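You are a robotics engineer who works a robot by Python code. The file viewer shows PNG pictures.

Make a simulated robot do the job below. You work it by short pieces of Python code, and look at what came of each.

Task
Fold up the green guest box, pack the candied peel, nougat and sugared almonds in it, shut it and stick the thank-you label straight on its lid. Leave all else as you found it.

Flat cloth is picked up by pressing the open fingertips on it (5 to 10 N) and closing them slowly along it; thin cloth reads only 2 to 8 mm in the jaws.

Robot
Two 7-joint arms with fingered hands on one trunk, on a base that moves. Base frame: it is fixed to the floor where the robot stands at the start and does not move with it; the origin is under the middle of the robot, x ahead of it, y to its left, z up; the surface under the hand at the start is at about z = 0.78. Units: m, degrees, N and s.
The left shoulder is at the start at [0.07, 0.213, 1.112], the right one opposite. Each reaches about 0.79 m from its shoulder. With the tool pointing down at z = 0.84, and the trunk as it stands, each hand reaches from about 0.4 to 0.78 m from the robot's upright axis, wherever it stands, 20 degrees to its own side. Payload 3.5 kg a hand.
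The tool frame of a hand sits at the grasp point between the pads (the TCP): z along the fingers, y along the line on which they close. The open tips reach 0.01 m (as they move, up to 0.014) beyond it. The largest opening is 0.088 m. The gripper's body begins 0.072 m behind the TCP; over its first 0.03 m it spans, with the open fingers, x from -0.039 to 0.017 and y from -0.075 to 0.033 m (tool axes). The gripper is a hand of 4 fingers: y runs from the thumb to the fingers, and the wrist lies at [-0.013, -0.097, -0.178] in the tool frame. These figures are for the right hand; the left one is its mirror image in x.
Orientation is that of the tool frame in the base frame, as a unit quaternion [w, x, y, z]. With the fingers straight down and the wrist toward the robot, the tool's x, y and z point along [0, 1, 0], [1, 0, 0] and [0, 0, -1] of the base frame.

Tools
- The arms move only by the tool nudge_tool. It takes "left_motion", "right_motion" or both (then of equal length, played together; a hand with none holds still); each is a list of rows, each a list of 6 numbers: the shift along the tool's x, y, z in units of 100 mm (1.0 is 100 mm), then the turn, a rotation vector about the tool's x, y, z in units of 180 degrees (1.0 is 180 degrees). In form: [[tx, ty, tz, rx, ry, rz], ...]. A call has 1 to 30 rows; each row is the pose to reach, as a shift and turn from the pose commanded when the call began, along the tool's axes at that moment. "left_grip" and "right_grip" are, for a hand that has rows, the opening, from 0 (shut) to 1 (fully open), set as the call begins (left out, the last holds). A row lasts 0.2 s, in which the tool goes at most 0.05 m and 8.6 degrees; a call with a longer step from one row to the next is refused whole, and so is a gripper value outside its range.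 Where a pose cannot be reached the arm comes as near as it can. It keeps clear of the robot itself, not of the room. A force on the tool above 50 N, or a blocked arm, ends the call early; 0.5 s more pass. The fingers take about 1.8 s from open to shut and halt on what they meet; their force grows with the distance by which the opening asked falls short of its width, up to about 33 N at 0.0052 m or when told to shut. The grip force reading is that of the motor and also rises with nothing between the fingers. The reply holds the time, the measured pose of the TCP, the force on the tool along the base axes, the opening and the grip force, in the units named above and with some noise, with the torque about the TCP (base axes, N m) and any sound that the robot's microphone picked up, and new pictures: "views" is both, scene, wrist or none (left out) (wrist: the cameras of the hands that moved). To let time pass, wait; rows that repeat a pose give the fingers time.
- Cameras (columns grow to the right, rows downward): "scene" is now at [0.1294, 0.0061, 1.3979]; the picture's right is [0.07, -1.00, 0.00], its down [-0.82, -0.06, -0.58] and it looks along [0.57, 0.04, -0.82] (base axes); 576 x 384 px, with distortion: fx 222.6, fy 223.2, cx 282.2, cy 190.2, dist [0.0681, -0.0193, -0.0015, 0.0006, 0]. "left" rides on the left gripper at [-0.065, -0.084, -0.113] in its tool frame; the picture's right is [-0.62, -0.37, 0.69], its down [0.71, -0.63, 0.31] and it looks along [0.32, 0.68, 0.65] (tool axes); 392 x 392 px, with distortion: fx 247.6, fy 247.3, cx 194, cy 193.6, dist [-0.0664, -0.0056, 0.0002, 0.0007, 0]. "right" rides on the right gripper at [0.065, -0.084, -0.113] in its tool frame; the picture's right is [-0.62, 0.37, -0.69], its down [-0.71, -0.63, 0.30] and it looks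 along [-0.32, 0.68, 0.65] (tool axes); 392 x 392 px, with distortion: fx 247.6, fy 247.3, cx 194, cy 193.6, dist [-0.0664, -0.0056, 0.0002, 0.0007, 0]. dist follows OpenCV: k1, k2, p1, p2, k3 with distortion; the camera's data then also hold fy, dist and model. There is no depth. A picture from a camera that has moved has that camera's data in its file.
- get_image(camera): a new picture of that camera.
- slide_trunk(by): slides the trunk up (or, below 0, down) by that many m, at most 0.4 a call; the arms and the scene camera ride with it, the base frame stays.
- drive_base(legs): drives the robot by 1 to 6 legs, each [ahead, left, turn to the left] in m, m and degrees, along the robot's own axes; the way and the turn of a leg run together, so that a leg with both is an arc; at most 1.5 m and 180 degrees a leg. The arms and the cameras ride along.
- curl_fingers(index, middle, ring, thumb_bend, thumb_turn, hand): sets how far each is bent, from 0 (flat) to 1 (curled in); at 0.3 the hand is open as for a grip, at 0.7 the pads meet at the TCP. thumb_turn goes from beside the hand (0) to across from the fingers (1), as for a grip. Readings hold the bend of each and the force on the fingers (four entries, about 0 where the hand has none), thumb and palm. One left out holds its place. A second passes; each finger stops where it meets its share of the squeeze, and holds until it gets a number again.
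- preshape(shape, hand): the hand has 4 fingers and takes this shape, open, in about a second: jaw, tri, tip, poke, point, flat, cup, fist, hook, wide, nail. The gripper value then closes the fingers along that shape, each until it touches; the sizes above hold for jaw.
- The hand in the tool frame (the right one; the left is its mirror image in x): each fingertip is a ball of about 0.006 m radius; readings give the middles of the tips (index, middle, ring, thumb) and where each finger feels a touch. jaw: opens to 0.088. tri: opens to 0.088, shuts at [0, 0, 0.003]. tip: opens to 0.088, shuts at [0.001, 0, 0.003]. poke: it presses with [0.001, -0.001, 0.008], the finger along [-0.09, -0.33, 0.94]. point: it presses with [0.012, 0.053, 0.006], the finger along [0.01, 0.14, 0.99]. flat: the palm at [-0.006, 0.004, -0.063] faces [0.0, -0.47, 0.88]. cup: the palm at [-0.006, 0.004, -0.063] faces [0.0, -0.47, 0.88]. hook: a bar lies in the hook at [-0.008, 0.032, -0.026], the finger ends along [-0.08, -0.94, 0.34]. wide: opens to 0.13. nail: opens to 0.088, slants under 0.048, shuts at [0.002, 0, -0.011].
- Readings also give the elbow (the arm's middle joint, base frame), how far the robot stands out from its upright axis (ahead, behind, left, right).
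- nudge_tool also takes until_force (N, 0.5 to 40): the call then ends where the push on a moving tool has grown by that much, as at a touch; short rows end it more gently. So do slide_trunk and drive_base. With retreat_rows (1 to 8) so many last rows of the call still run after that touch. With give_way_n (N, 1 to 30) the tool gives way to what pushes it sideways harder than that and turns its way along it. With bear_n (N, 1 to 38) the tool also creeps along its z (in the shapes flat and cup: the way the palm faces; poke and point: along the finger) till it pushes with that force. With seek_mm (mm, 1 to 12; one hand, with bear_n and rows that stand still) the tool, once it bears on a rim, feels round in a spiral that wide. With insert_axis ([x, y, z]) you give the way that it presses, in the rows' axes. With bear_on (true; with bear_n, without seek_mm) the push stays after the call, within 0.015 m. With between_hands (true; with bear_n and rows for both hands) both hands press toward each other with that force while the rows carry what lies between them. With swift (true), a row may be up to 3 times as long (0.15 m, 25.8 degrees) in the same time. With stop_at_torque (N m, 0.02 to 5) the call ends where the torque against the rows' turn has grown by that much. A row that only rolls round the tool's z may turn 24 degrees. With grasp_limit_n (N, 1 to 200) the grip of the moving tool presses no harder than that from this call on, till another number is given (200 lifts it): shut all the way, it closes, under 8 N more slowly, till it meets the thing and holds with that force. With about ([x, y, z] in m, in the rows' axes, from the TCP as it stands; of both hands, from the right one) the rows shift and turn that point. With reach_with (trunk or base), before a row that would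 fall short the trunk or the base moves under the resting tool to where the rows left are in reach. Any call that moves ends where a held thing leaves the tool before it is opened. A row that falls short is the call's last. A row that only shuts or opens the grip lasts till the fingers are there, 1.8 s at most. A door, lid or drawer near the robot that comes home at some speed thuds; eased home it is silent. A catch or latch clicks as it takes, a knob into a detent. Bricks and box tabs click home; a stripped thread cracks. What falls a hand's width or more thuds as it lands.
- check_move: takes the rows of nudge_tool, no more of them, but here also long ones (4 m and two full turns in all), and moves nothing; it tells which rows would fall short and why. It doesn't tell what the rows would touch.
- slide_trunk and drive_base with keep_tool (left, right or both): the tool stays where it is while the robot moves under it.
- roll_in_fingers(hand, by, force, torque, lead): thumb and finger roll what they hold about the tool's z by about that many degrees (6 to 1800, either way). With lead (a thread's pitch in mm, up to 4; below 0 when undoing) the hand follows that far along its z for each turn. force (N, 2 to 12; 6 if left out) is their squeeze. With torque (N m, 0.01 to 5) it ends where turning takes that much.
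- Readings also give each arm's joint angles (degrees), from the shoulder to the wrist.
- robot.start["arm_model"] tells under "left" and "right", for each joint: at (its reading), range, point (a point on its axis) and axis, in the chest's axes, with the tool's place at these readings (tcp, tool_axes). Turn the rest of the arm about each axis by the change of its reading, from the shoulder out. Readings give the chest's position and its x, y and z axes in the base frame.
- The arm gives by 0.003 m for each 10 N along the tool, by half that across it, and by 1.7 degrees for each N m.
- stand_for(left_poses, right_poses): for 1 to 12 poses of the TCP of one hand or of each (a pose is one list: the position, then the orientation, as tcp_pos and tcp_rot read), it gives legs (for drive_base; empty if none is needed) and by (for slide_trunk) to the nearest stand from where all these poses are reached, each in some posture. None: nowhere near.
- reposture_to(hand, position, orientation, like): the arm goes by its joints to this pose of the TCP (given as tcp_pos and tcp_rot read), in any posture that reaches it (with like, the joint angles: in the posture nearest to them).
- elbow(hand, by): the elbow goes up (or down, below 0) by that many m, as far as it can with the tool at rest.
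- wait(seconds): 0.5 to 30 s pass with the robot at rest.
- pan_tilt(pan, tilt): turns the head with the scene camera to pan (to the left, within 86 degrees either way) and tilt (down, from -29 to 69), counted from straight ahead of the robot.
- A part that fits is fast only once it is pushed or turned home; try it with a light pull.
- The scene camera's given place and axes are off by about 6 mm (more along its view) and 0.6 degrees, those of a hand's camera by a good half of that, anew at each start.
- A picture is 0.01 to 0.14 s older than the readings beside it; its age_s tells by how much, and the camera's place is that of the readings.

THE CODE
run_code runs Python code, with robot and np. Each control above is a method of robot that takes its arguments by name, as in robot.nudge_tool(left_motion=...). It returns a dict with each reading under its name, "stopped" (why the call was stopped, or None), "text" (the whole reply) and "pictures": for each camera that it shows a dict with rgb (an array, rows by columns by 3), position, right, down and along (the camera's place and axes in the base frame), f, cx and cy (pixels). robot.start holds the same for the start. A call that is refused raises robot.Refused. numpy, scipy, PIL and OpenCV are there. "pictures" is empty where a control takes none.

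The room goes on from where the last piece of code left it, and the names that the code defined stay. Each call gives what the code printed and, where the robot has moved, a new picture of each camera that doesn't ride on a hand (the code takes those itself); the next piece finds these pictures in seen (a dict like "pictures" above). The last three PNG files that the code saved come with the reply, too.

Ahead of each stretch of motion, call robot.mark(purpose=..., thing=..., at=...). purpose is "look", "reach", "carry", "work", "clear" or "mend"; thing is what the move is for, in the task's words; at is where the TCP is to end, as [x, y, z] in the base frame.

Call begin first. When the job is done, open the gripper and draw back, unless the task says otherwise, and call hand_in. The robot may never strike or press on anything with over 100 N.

Request:
begin()

```text
The code runs in /workdir/runs/start0.
time_s: 0.0
left_tcp_pos: [0.4919, 0.2068, 1.0794]
left_tcp_rot: [0.0, 0.707, 0.707, 0.0]
left_ft_force: [0.4, 0.2, -0.4]
left_ft_torque: [-0.02, -0.01, -0.01]
left_grip_width: 0.0876
left_gripper_force: 0.1
left_shape: jaw
left_bend: [0.3, 0.3, 0.3, 0.3, 0.97]
left_finger forces: [0.0, 0.0, 0.0, 0.0, 0.0, 0.1]
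left_fingertips: [[-0.0054, 0.0489, 0.0021], [0.0084, 0.0502, 0.0028], [0.0229, 0.049, -0.0001], [0.0004, -0.0505, 0.0007]]
left_joint angles: [153.0, 40.0, 51.4, 114.7, 62.9, -9.4, -19.8]
left_elbow: [0.197, 0.3822, 1.3165]
right_tcp_pos: [0.5301, -0.1864, 1.0268]
right_tcp_rot: [-0.001, 0.707, 0.707, -0.001]
right_ft_force: [-0.8, 0.8, -1.0]
right_ft_torque: [0.01, 0.0, -0.03]
right_grip_width: 0.0875
right_gripper_force: 0.2
right_shape: jaw
right_bend: [0.3, 0.3, 0.3, 0.3, 0.97]
right_finger forces: [0.0, 0.1, 0.1, 0.0, 0.1, 0.0]
right_fingertips: [[0.0048, 0.0488, 0.0026], [-0.009, 0.0493, 0.0024], [-0.0221, 0.0505, -0.0002], [-0.0003, -0.05, 0.0012]]
right_joint angles: [160.5, 5.8, 8.9, 113.2, 10.7, -10.5, -1.9]
right_elbow: [0.193, -0.24, 1.3813]
trunk travel left (down, up): [-0.675, 0.165]
robot x, y, heading: [0.0013, 0.0003, -0.1]
stands out: [0.594, 0.265, 0.46, 0.291]
chest position: [0.0032, 0.001, 1.1119]
chest axes: [[1.0, 0.0, -0.0027], [0.0, 1.0, -0.0005], [0.0027, 0.0005, 1.0]]
head pan, tilt: [4.2, 54.7]
at 0 s; pictures: scene
```

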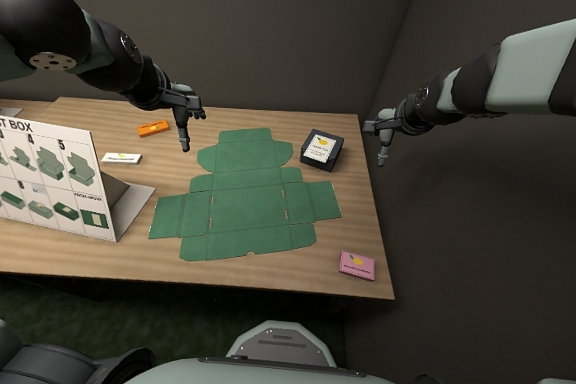

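```python
import numpy as np, cv2
from PIL import Image
print(robot.start.keys())
print({k:(v if k!='rgb' else v.shape) for k,v in robot.start['pictures']['scene'].items()})
print(robot.start['arm_model'])
def save(pic,name,scale=3,crop=None):
    im=pic['rgb'] if isinstance(pic,dict) else pic
    if crop: im=im[crop[1]:crop[3],crop[0]:crop[2]]
    im=cv2.resize(im,None,fx=scale,fy=scale,interpolation=cv2.INTER_CUBIC)
    Image.fromarray(im).save(name)
r=robot.get_image(camera='scene'); print(r.keys()); S0=r['pictures']['scene']
save(S0,'s0.png',3)
L0=robot.get_image(camera='left')['pictures']['left']; save(L0,'l0.png',2.5)
R0=robot.get_image(camera='right')['pictures']['right']; save(R0,'r0.png',2.5)
print(r['text'])
```

```text
dict_keys(['stopped', 'text', 'time_s', 'left_tcp_pos', 'left_tcp_rot', 'left_ft_force', 'left_ft_torque', 'left_grip_width', 'left_gripper_force', 'left_shape', 'left_bend', 'left_finger forces', 'left_fingertips', 'left_joint angles', 'left_elbow', 'right_tcp_pos', 'right_tcp_rot', 'right_ft_force', 'right_ft_torque', 'right_grip_width', 'right_gripper_force', 'right_shape', 'right_bend', 'right_finger forces', 'right_fingertips', 'right_joint angles', 'right_elbow', 'trunk travel left (down, up)', 'robot x, y, heading', 'stands out', 'chest position', 'chest axes', 'head pan, tilt', 'pictures', 'arm_model'])
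{'position': array([0.1294, 0.0061, 1.3979]), 'right': array([ 7.250e-02, -9.974e-01,  3.000e-04]), 'down': array([-0.8153, -0.0594, -0.5759]), 'along': array([ 0.5744,  0.0415, -0.8175]), 'f': 222.6, 'cx': 282.2, 'cy': 190.2, 'fy': 223.2, 'dist': array([ 0.0681, -0.0193, -0.0015,  0.0006,  0.    ]), 'model': 'radial', 'age_s': 0.023, 'rgb': (384, 576, 3)}
{'left': {'at': [153.05, 39.96, 51.44, 114.66, 62.9, -9.35, -19.77], 'range': [[-66.0, 170.0], [-23.0, 147.0], [-147.0, 147.0], [2.0, 144.0], [-84.0, 84.0], [-115.0, 115.0], [-172.0, 172.0]], 'point': [[0.067, 0.1449, 0.0004], [0.067, 0.2124, 0.0004], [0.0975, 0.2692, 0.061], [0.1916, 0.3845, 0.2072], [0.3358, 0.2141, 0.1976], [0.3878, 0.2181, 0.1475], [0.4211, 0.2181, 0.1038]], 'axis': [[0.0, -1.0, -0.0005], [-0.8926, -0.0002, 0.4508], [-0.3455, -0.642, -0.6844], [0.5175, 0.478, -0.7097], [0.6406, 0.3334, 0.6917], [0.2692, -0.9412, 0.2042], [-0.6055, -0.0005, 0.7959]], 'slides': [False, False, False, False, False, False, False], 'tcp': [0.4855, 0.2056, -0.0299], 'tool_axes': [[-0.0001, 1.0, 0.0006], [1.0, 0.0001, 0.0046], [0.0046, 0.0006, -1.0]]}, 'right': {'at': [160.51, 5.76, 8.86, 113.2, 10.74, -10.48, -1.86], 'range': [[-66.0, 170.0], [-23.0, 147.0], [-147.0, 147.0], [2.0, 144.0], [-84.0, 84.0], [-115.0, 115.0], [-172.0, 172.0]], 'point': [[0.067, -0.1459, 0.0003], [0.067, -0.2134, 0.0002], [0.0961, -0.2223, 0.0834], [0.1913, -0.2387, 0.2682], [0.3729, -0.1996, 0.144], [0.4264, -0.2, 0.0954], [0.4597, -0.2, 0.0516]], 'axis': [[0.0, -1.0, -0.0005], [0.9436, 0.0002, -0.3311], [0.3294, -0.1008, 0.9388], [-0.1124, 0.983, 0.145], [-0.6722, 0.0323, -0.7397], [-0.0259, -0.9995, -0.0201], [0.6054, 0.0003, -0.7959]], 'slides': [False, False, False, False, False, False, False], 'tcp': [0.5241, -0.1874, -0.082], 'tool_axes':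 [[0.0, 1.0, 0.0004], [1.0, 0.0, 0.0045], [0.0045, 0.0004, -1.0]]}}
dict_keys(['stopped', 'text', 'taken', 'pictures'])
taken
at 0 s; pictures: s0.png, l0.png, r0.png
```

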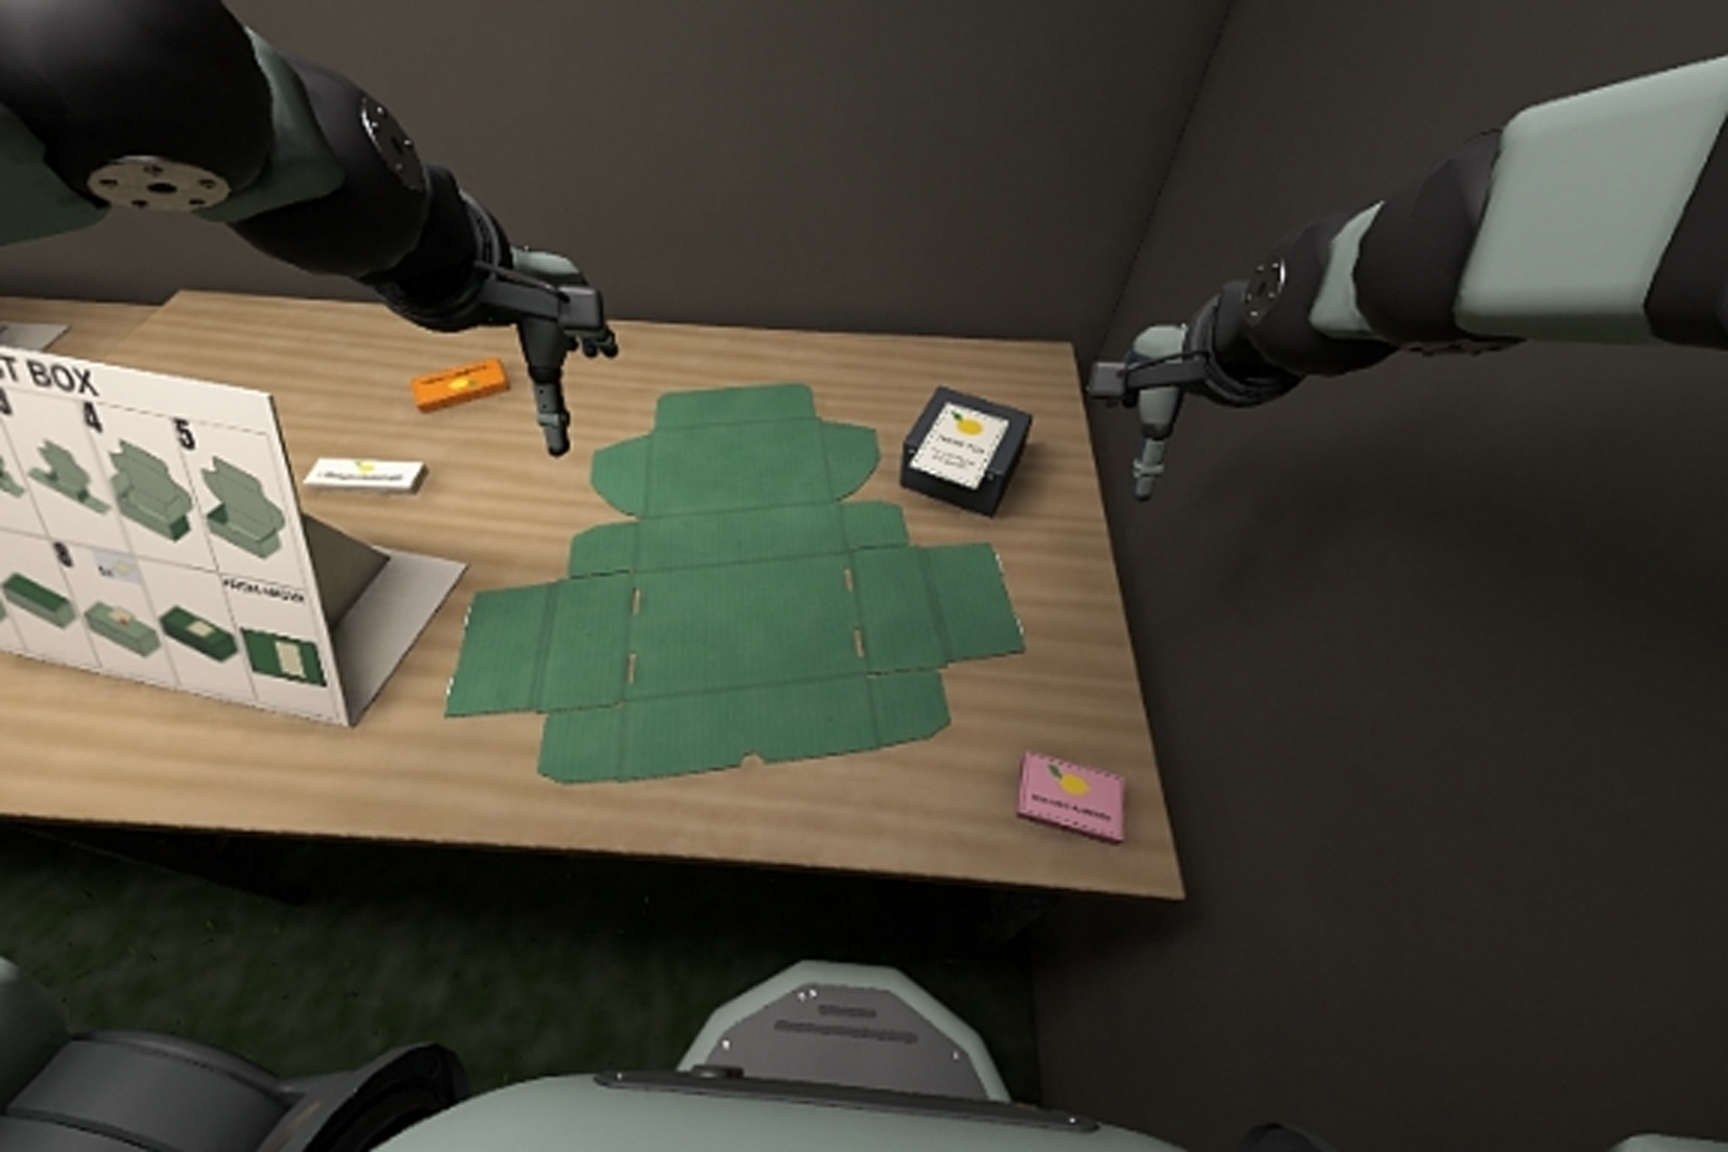

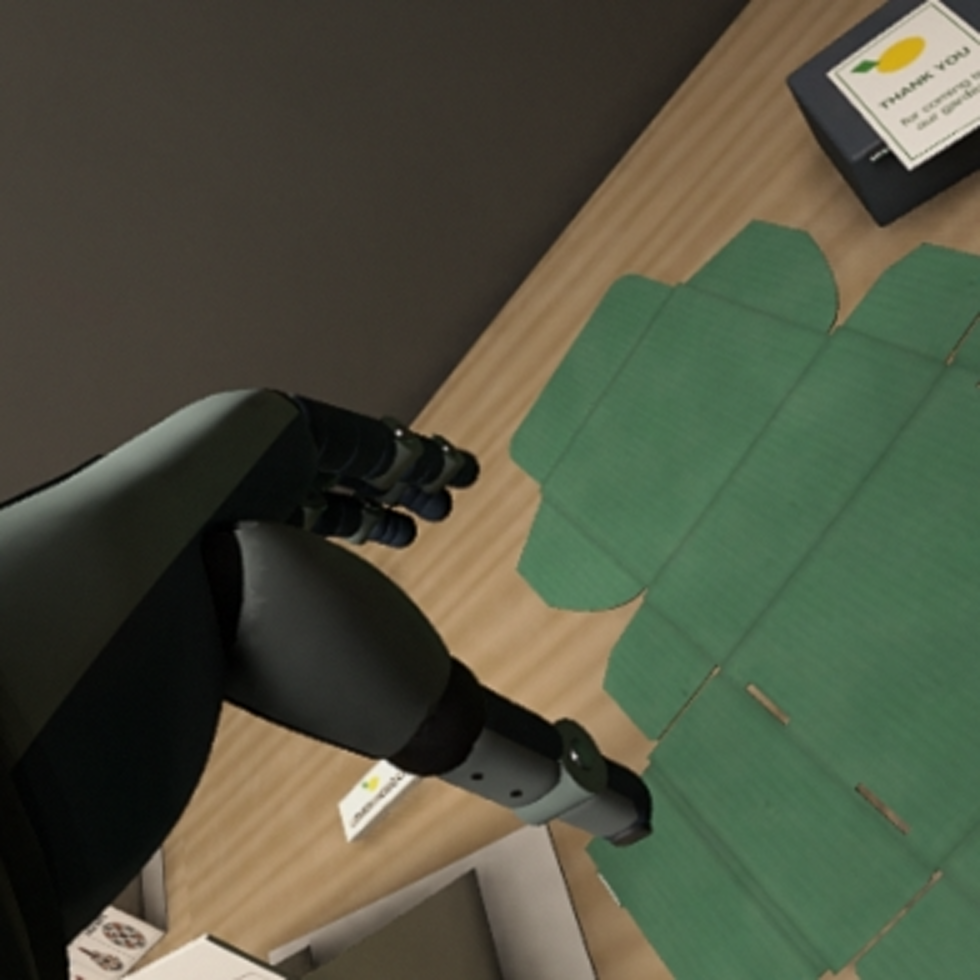

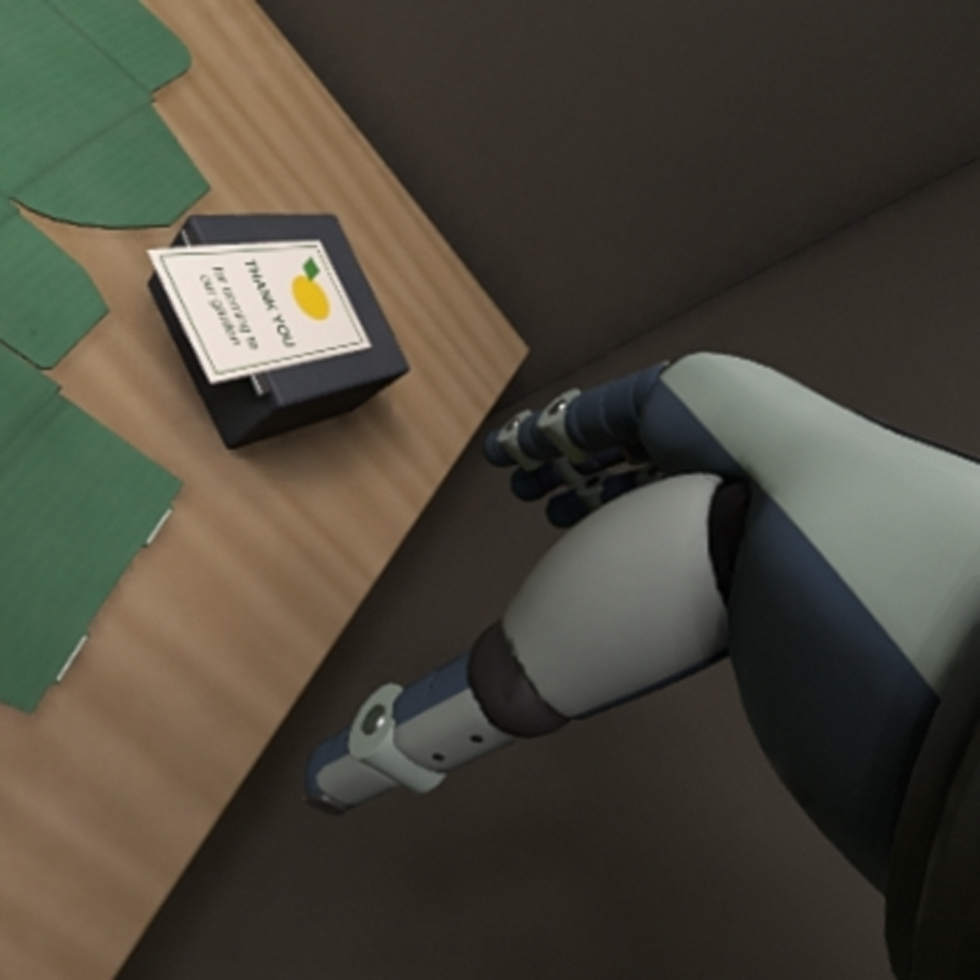

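```python
robot.mark(purpose="look", thing="guest box instruction card", at=[0.4919,0.2068,1.0794])
r=robot.pan_tilt(pan=48,tilt=45)
S1=r['pictures']['scene']; save(S1,'s1.png',3)
print(r['text'])
```

```text
time_s: 1.5
left_tcp_pos: [0.4921, 0.2072, 1.0797]
left_tcp_rot: [0.0, 0.707, 0.707, 0.0]
left_ft_force: [-0.1, 0.1, 0.0]
left_ft_torque: [0.01, -0.02, 0.03]
left_grip_width: 0.0876
left_gripper_force: 0.0
left_shape: jaw
left_bend: [0.3, 0.3, 0.3, 0.3, 0.97]
left_finger forces: [0.1, 0.1, 0.1, 0.0, 0.0, 0.0]
left_fingertips: [[-0.0054, 0.0489, 0.0021], [0.0084, 0.0502, 0.0028], [0.0229, 0.049, -0.0001], [0.0004, -0.0505, 0.0007]]
left_joint angles: [153.1, 40.0, 51.4, 114.5, 62.9, -9.5, -19.9]
left_elbow: [0.197, 0.3822, 1.3165]
right_tcp_pos: [0.5299, -0.1867, 1.0267]
right_tcp_rot: [0.0, 0.707, 0.707, -0.002]
right_ft_force: [0.5, 0.2, -0.1]
right_ft_torque: [0.02, -0.02, -0.01]
right_grip_width: 0.0875
right_gripper_force: 0.0
right_shape: jaw
right_bend: [0.3, 0.3, 0.3, 0.3, 0.97]
right_finger forces: [0.1, 0.0, 0.0, 0.0, 0.0, 0.0]
right_fingertips: [[0.0048, 0.0488, 0.0026], [-0.009, 0.0493, 0.0024], [-0.0221, 0.0505, -0.0002], [-0.0003, -0.05, 0.0012]]
right_joint angles: [160.5, 5.8, 8.8, 113.2, 10.7, -10.5, -1.9]
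right_elbow: [0.193, -0.24, 1.3813]
trunk travel left (down, up): [-0.675, 0.165]
robot x, y, heading: [0.0013, 0.0003, -0.1]
stands out: [0.593, 0.265, 0.46, 0.291]
chest position: [0.0032, 0.001, 1.1119]
chest axes: [[1.0, 0.0, -0.0027], [0.0, 1.0, -0.0005], [0.0027, 0.0005, 1.0]]
head pan, tilt: [47.9, 45.0]
at 2 s; pictures: scene, s1.png
```

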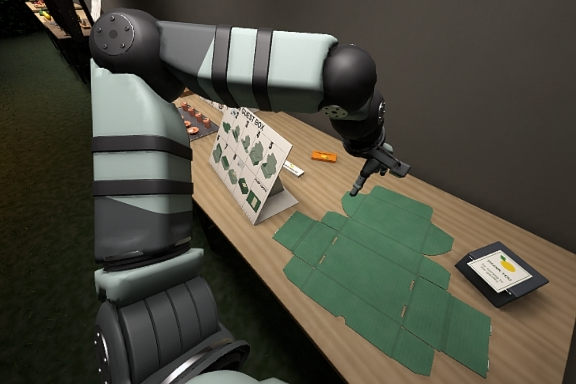

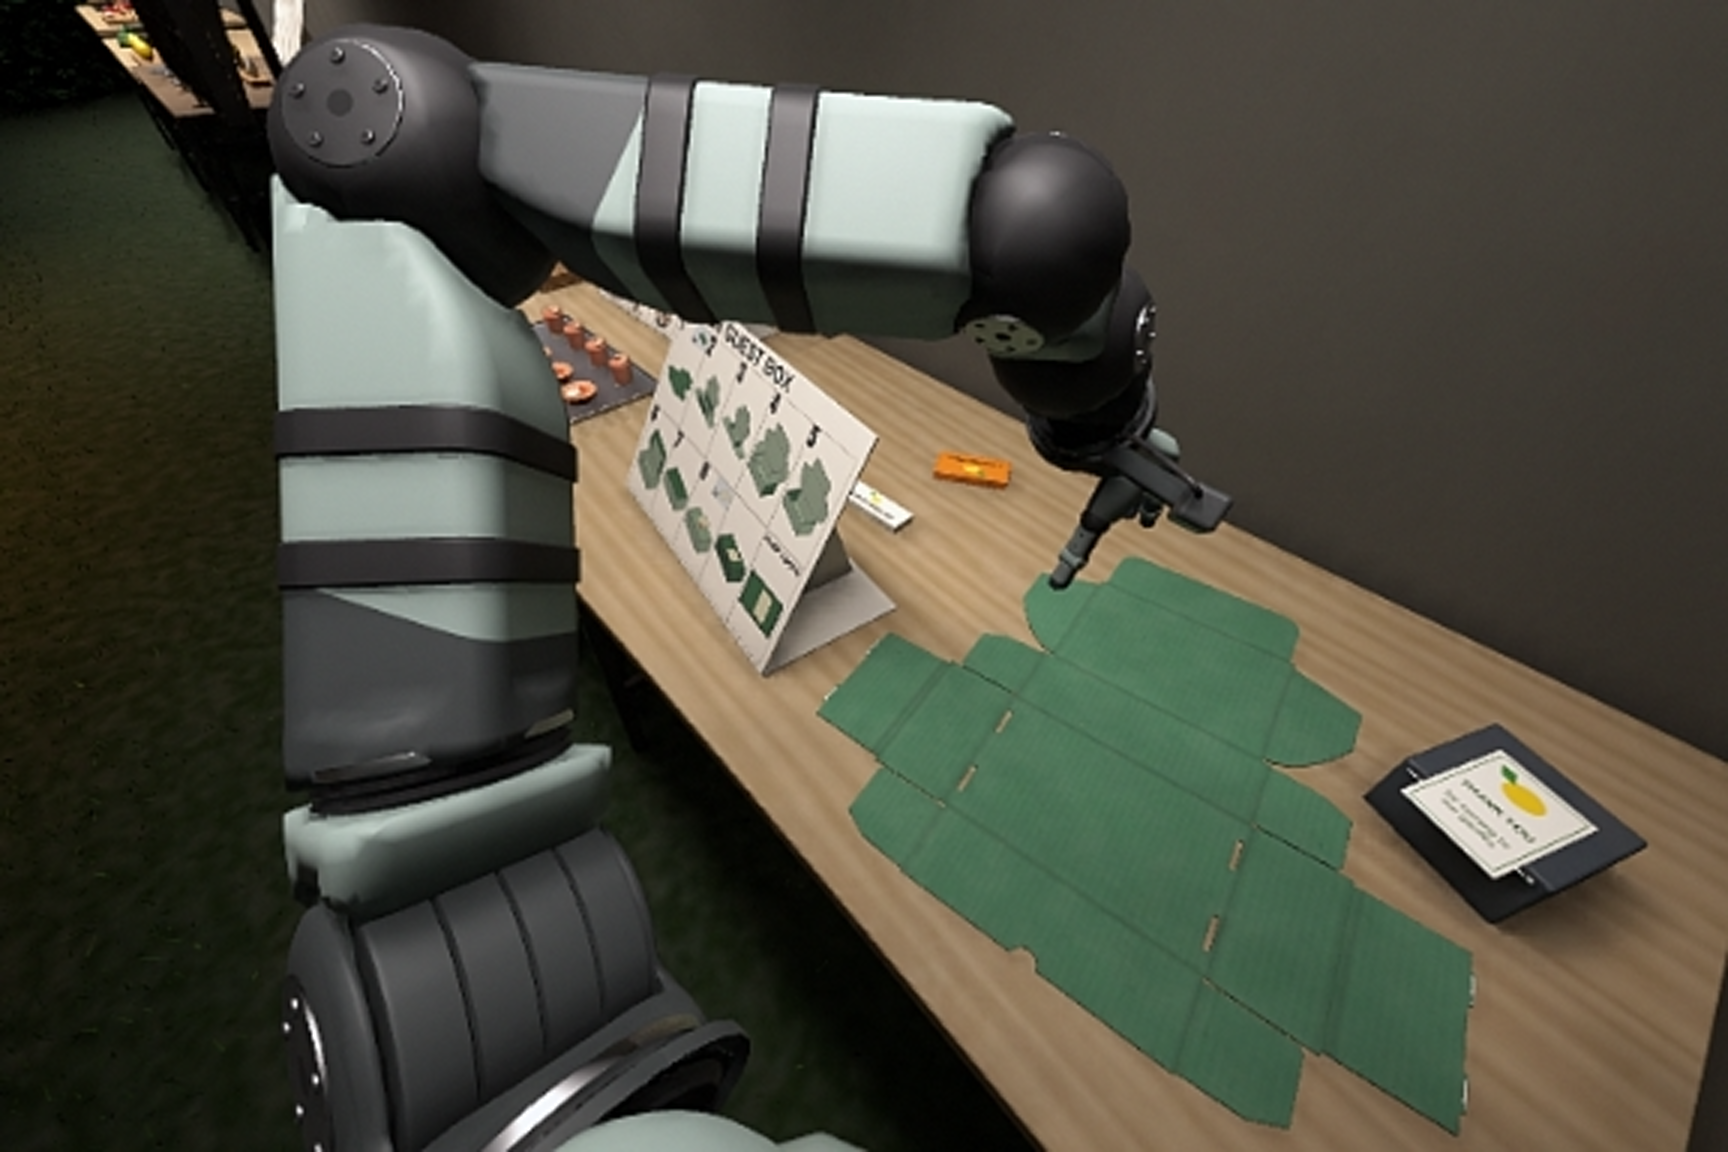

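```python
from scipy.spatial.transform import Rotation as Rot
def Kof(p): return np.array([[p['f'],0,p['cx']],[0,p.get('fy',p['f']),p['cy']],[0,0,1.]])
def Rof(p):
    R=np.array([p['right'],p['down'],p['along']],float); u,_,v=np.linalg.svd(R); return u@v
def ray(p,uv):
    uv=np.array(uv,float).reshape(-1,1,2)
    n=cv2.undistortPointsIter(uv,Kof(p),np.array(p['dist'],float),None,None,(3,100,1e-9)).reshape(-1,2)
    d=np.c_[n,np.ones(len(n))]@Rof(p)
    return d/np.linalg.norm(d,axis=1)[:,None]
def onz(p,uv,z):
    d=ray(p,uv); o=np.array(p['position']); t=(z-o[2])/d[:,2]
    return o+d*t[:,None]
def proj(p,X):
    X=np.array(X,float).reshape(-1,3); c=(X-np.array(p['position']))@Rof(p).T
    x=c[:,0]/c[:,2]; y=c[:,1]/c[:,2]; k1,k2,p1,p2,k3=p['dist']; r2=x*x+y*y
    f=1+k1*r2+k2*r2**2+k3*r2**3
    xd=x*f+2*p1*x*y+p2*(r2+2*x*x); yd=y*f+p1*(r2+2*y*y)+2*p2*x*y
    uv=np.c_[p['f']*xd+p['cx'],p.get('fy',p['f'])*yd+p['cy']]
    uv[(c[:,2]<=0)|(r2>3.2)]=-1000
    return uv
def tri(obs):
    A=np.zeros((3,3));b=np.zeros(3)
    for p,uv in obs:
        d=ray(p,uv)[0];M=np.eye(3)-np.outer(d,d);A+=M;b+=M@np.array(p['position'])
    X=np.linalg.solve(A,b)
    return X,[np.round(proj(p,X)[0]-np.array(uv),1) for p,uv in obs]
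def avg(cam,n=6):
    ps=[robot.get_image(camera=cam)['pictures'][cam] for i in range(n)]
    p=dict(ps[-1]); p['rgb']=np.clip(np.mean([q['rgb'].astype(float) for q in ps],0),0,255).astype(np.uint8)
    p['position']=np.mean([q['position'] for q in ps],0)
    return p
def warp(p,O,U,V,w,h):
    a,b=np.meshgrid((np.arange(w)+.5)/w,(np.arange(h)+.5)/h)
    X=np.array(O)+a[...,None]*np.array(U)+b[...,None]*np.array(V)
    uv=proj(p,X.reshape(-1,3)).reshape(h,w,2).astype(np.float32)
    return cv2.remap(p['rgb'],uv[...,0],uv[...,1],cv2.INTER_CUBIC)
S1=avg('scene',8)
# card corners in S1 (3x coords)
def cardrect(p,pts,w=1500,h=900):
    pts=(np.array(pts,float)+.5)/3-.5
    n=cv2.undistortPoints(pts.reshape(-1,1,2),Kof(p),np.array(p['dist'])).reshape(-1,2)
    return n
BR=onz(S1,[(765/3,675/3)],0.78)[0]; BL=onz(S1,[(627/3,483/3)],0.78)[0]; print(BR,BL, onz(S0,[(350/3,725/3)],0.78))
save(S1,'c1.png',10,(200,95,305,230))
save(S0,'c0.png',10,(0,110,125,245))
```

```text
[0.34759658 0.46835128 0.78      ] [0.4085348  0.89371363 0.78      ] [[0.35065687 0.49405305 0.78      ]]
at 2 s; pictures: c1.png, c0.png
```

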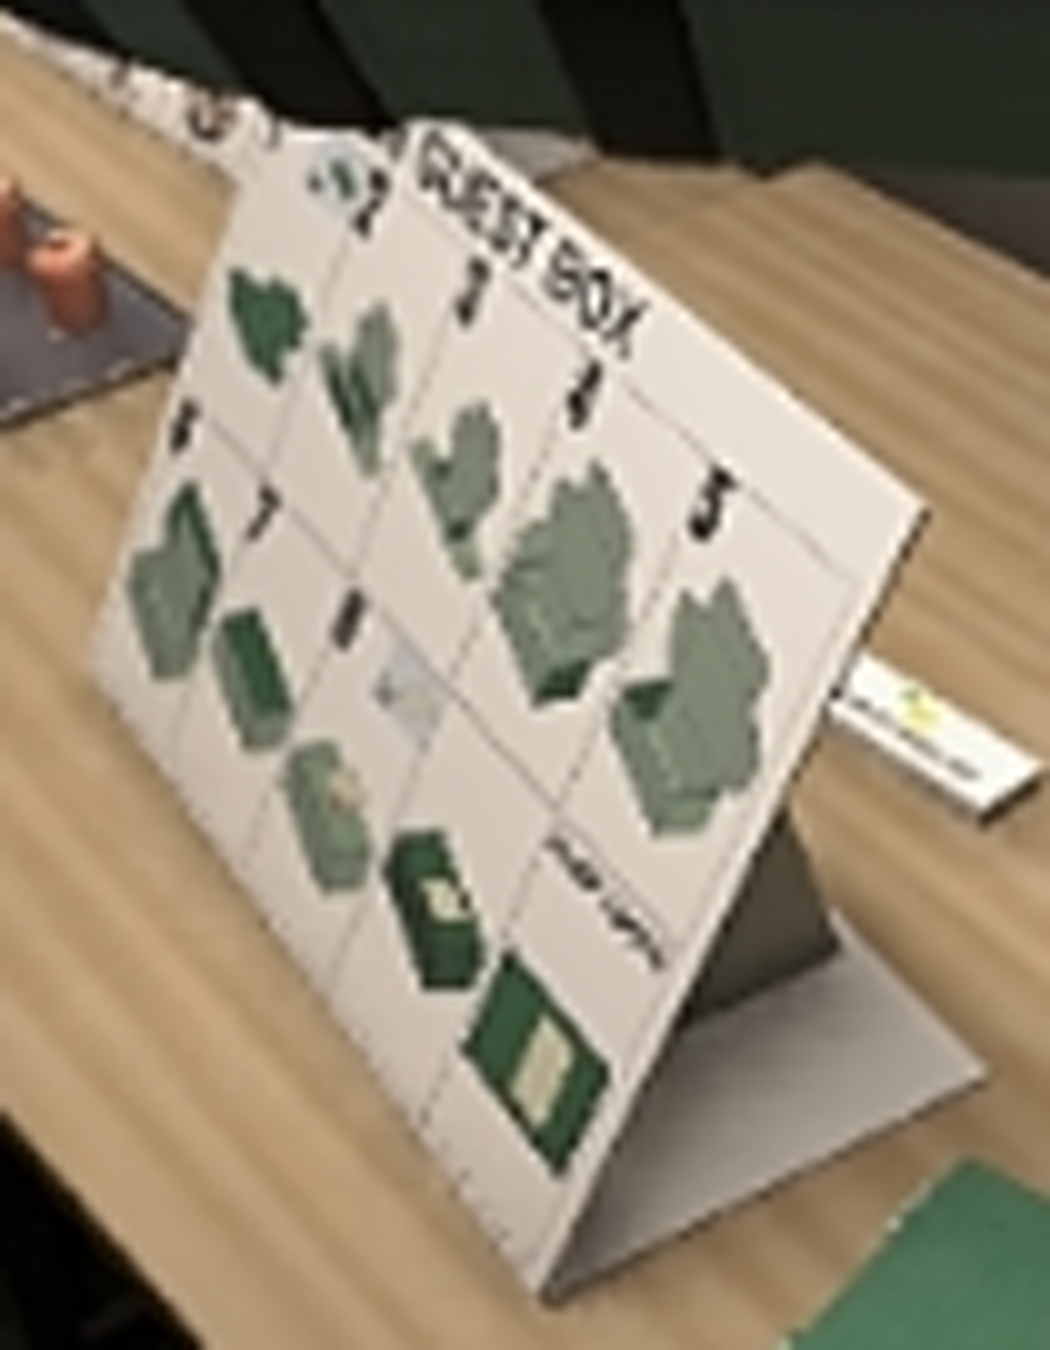

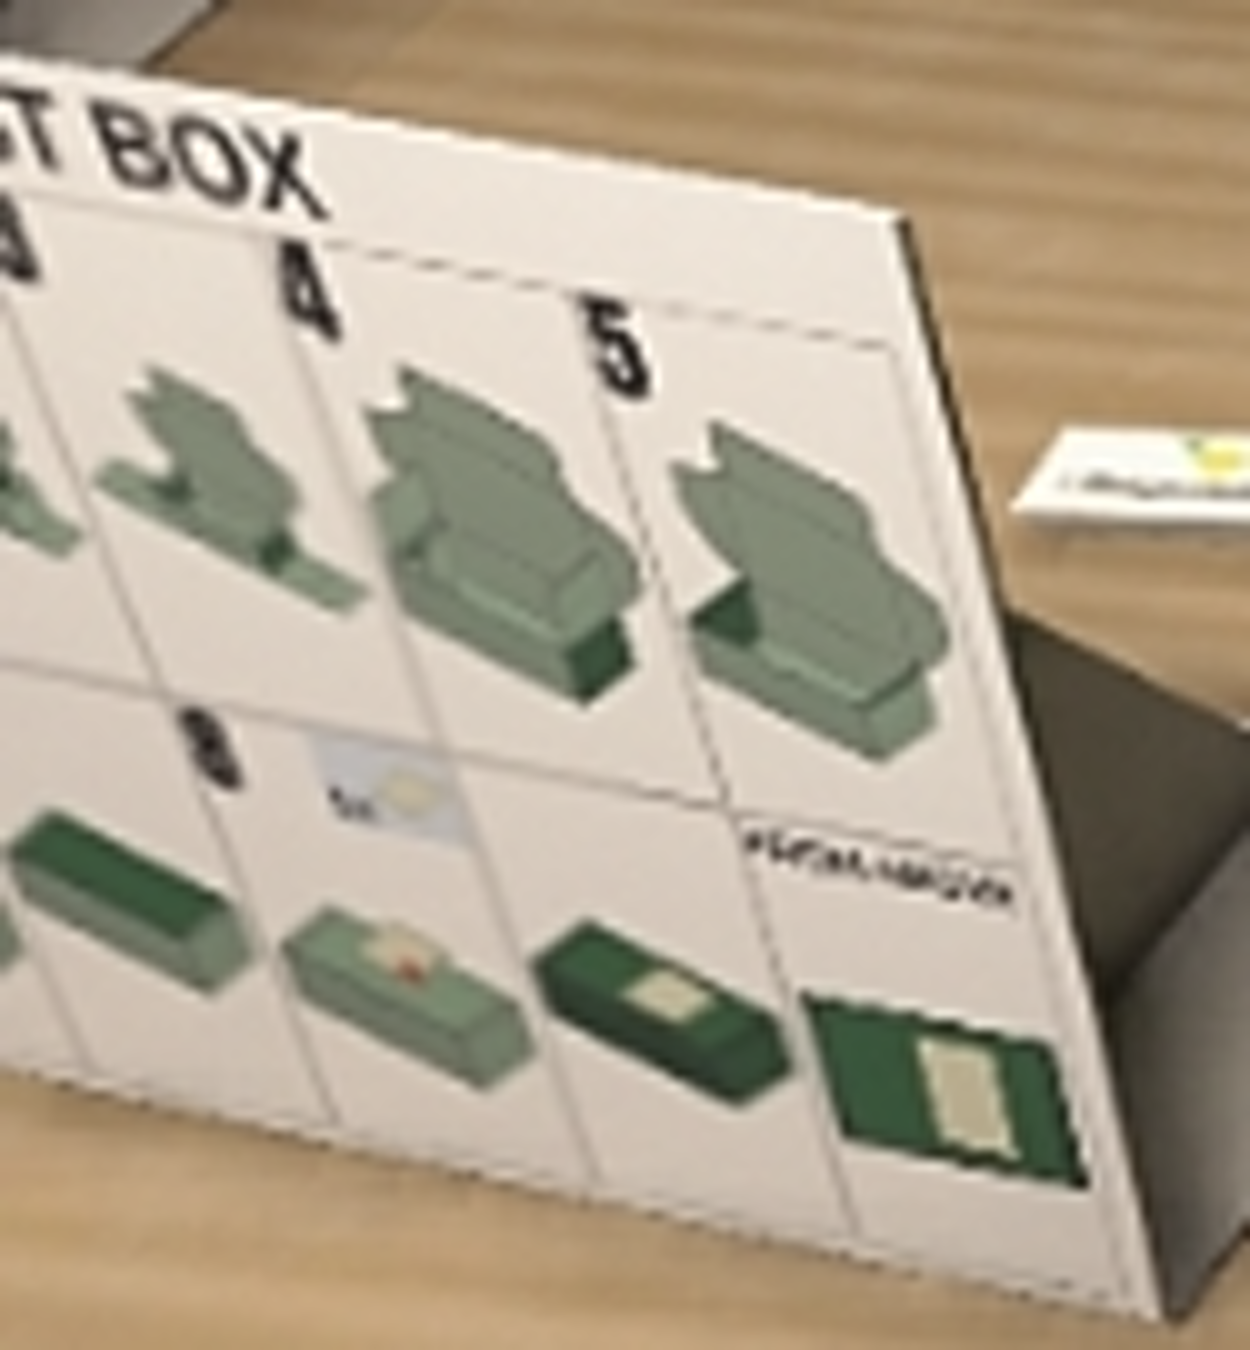

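```python
L0=avg('left',6); R0=avg('right',6)
def top(p,z,x0=0.25,x1=0.95,y0=-0.25,y1=0.55,res=0.0006,grid=0.05):
    w=int((y1-y0)/res);h=int((x1-x0)/res)
    im=warp(p,[x1,y1,z],[0,-(y1-y0),0],[-(x1-x0),0,0],w,h).copy()
    if grid:
        for x in np.arange(np.ceil(x0/grid)*grid,x1,grid):
            v=int((x1-x)/res); cv2.line(im,(0,v),(12,v),(255,255,0),1); cv2.putText(im,'%.2f'%x,(14,v+4),0,0.4,(255,255,0),1)
            for y in np.arange(np.ceil(y0/grid)*grid,y1,grid):
                cv2.circle(im,(int((y1-y)/res),v),1,(255,255,0),-1)
        for y in np.arange(np.ceil(y0/grid)*grid,y1,grid):
            u=int((y1-y)/res); cv2.line(im,(u,0),(u,12),(255,255,0),1); cv2.putText(im,'%.2f'%y,(u-14,24),0,0.4,(255,255,0),1)
    return im
Image.fromarray(top(S0,0.78)).save('t0.png');Image.fromarray(top(S1,0.78)).save('t1.png');Image.fromarray(top(L0,0.78)).save('t2.png')
for p in (S0,S1,L0,R0): print(p['position'],p['along'])
```

```text
[0.1294 0.0061 1.3979] [ 0.5744  0.0415 -0.8175]
[0.111  0.0641 1.4115] [ 0.4714  0.5242 -0.7092]
[0.4079 0.1411 1.1905] [ 0.6826  0.3226 -0.6557]
[ 0.4448 -0.1215  1.1386] [ 0.6823 -0.3246 -0.6551]
at 2 s; pictures: t0.png, t1.png, t2.png
```

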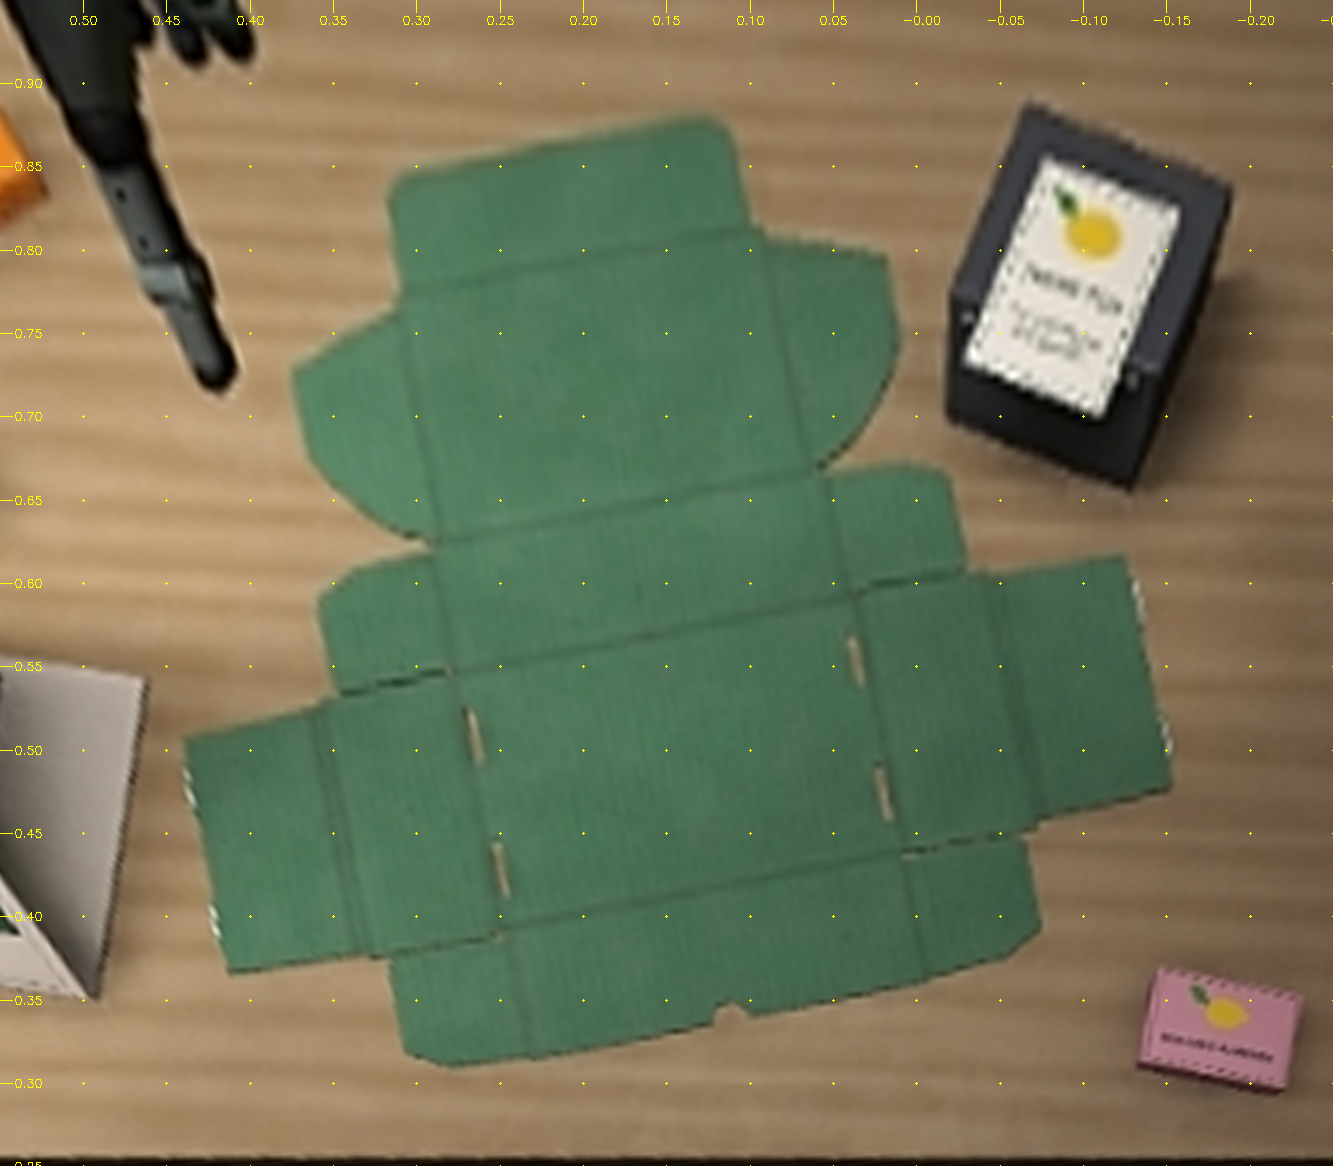

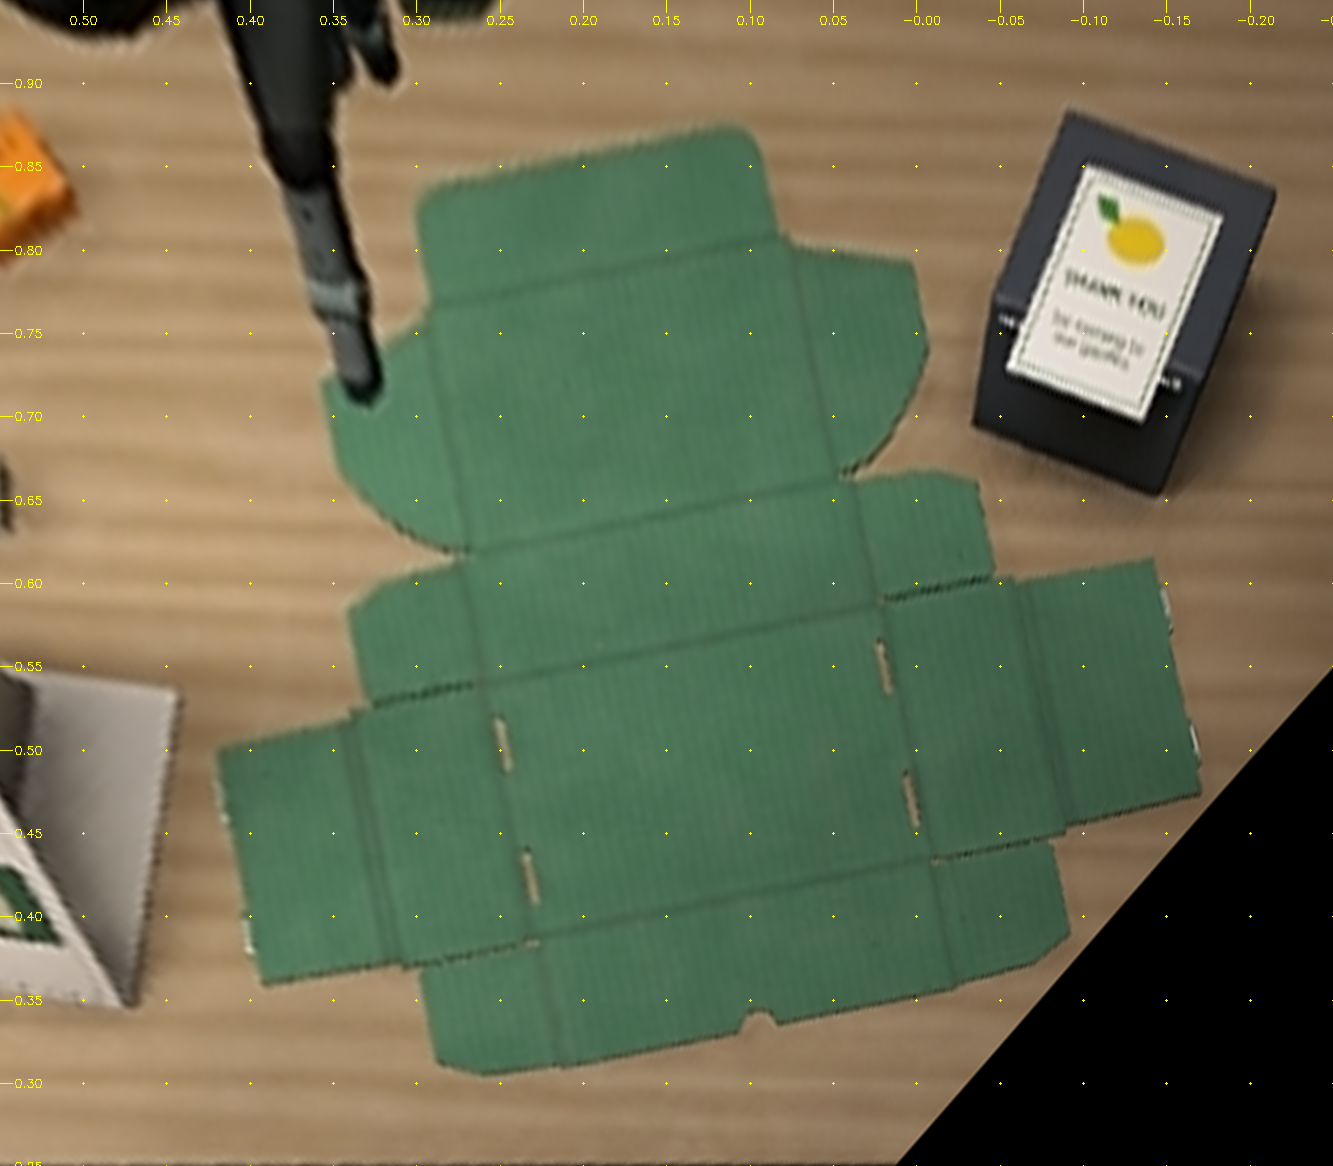

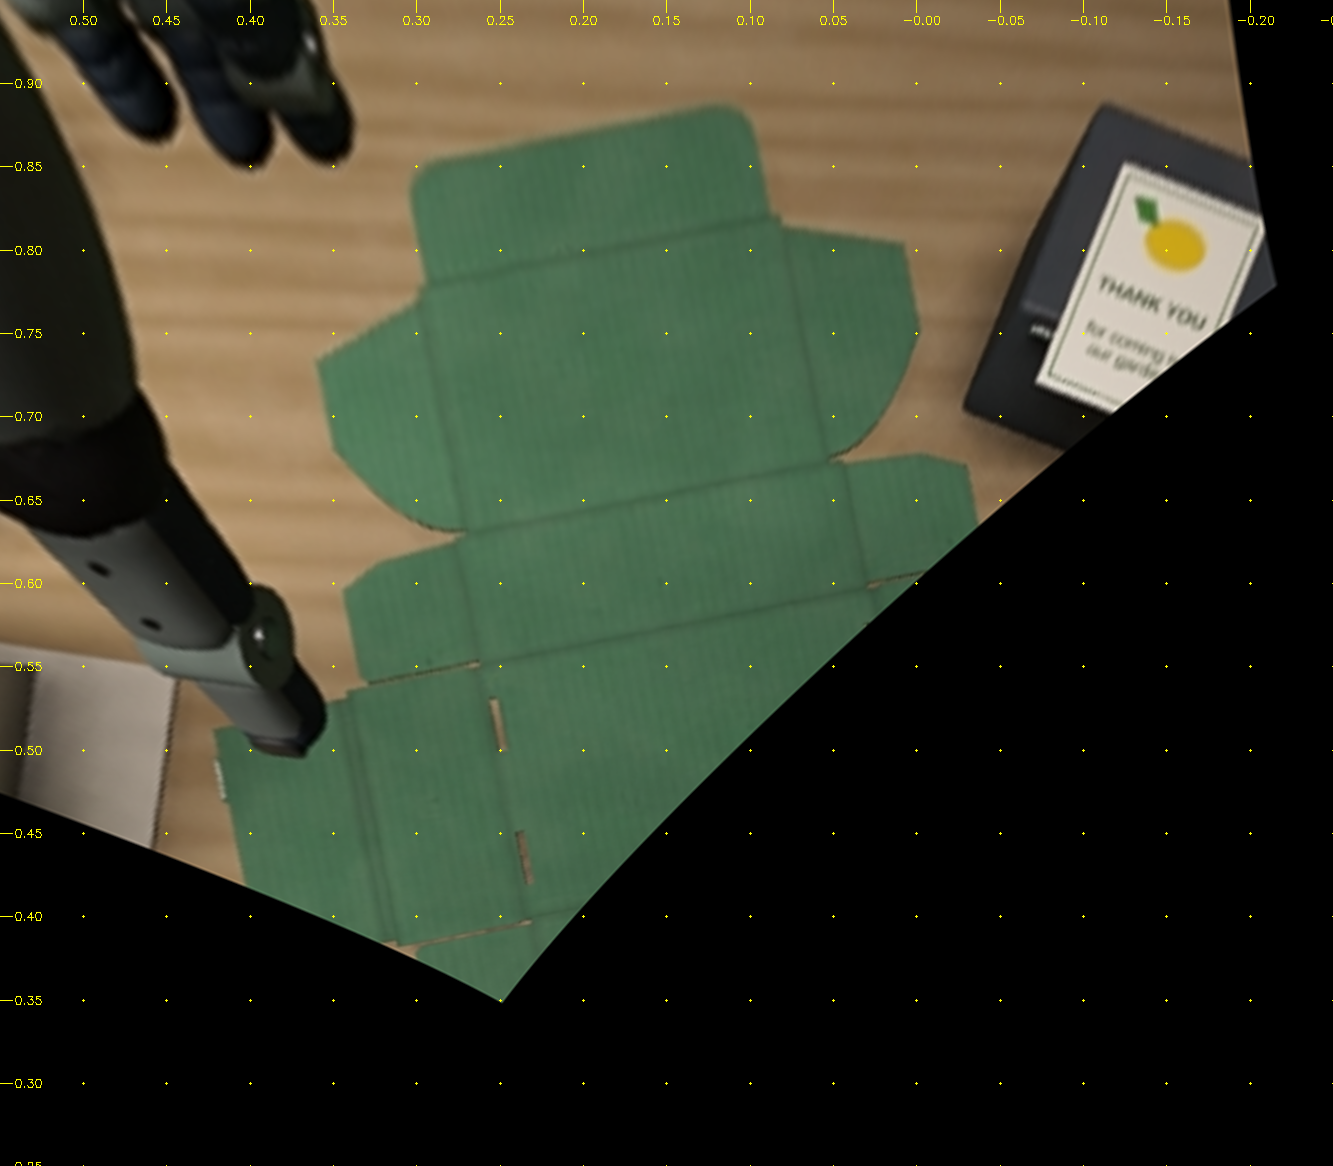

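```python
robot.mark(purpose="look", thing="green guest box", at=[0.4919,0.2068,1.0794])
r=robot.pan_tilt(pan=14,tilt=58)
S2=avg('scene',8)
print({k:v for k,v in S2.items() if k!='rgb'})
print({k:v for k,v in S1.items() if k!='rgb'})
print({k:v for k,v in L0.items() if k!='rgb'})
Image.fromarray(top(S2,0.78)).save('t0.png')
Image.fromarray(top(R0,0.78)).save('t1.png')
save(S2,'s2.png',6,(160,90,420,290))
```

```text
{'position': array([0.1235, 0.018 , 1.3935]), 'right': array([ 2.421e-01, -9.703e-01, -2.000e-04]), 'down': array([-0.8251, -0.2057, -0.5262]), 'along': array([ 0.5105,  0.1275, -0.8503]), 'f': 222.6, 'cx': 282.2, 'cy': 190.2, 'fy': 223.2, 'dist': array([ 0.0681, -0.0193, -0.0015,  0.0006,  0.    ]), 'model': 'radial', 'age_s': 0.043}
{'position': array([0.111 , 0.0641, 1.4115]), 'right': array([ 0.7425, -0.6699, -0.0017]), 'down': array([-0.476 , -0.5257, -0.705 ]), 'along': array([ 0.4714,  0.5242, -0.7092]), 'f': 222.6, 'cx': 282.2, 'cy': 190.2, 'fy': 223.2, 'dist': array([ 0.0681, -0.0193, -0.0015,  0.0006,  0.    ]), 'model': 'radial', 'age_s': 0.038}
{'position': array([0.4079, 0.1411, 1.1905]), 'right': array([-0.3696, -0.6216, -0.6906]), 'down': array([-0.6303,  0.7138, -0.3051]), 'along': array([ 0.6826,  0.3226, -0.6557]), 'f': 247.6, 'cx': 194.0, 'cy': 193.6, 'fy': 247.3, 'dist': array([-0.0664, -0.0056,  0.0002,  0.0007,  0.    ]), 'model': 'radial', 'age_s': 0.026}
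at 3 s; pictures: scene, t0.png, t1.png, s2.png
```

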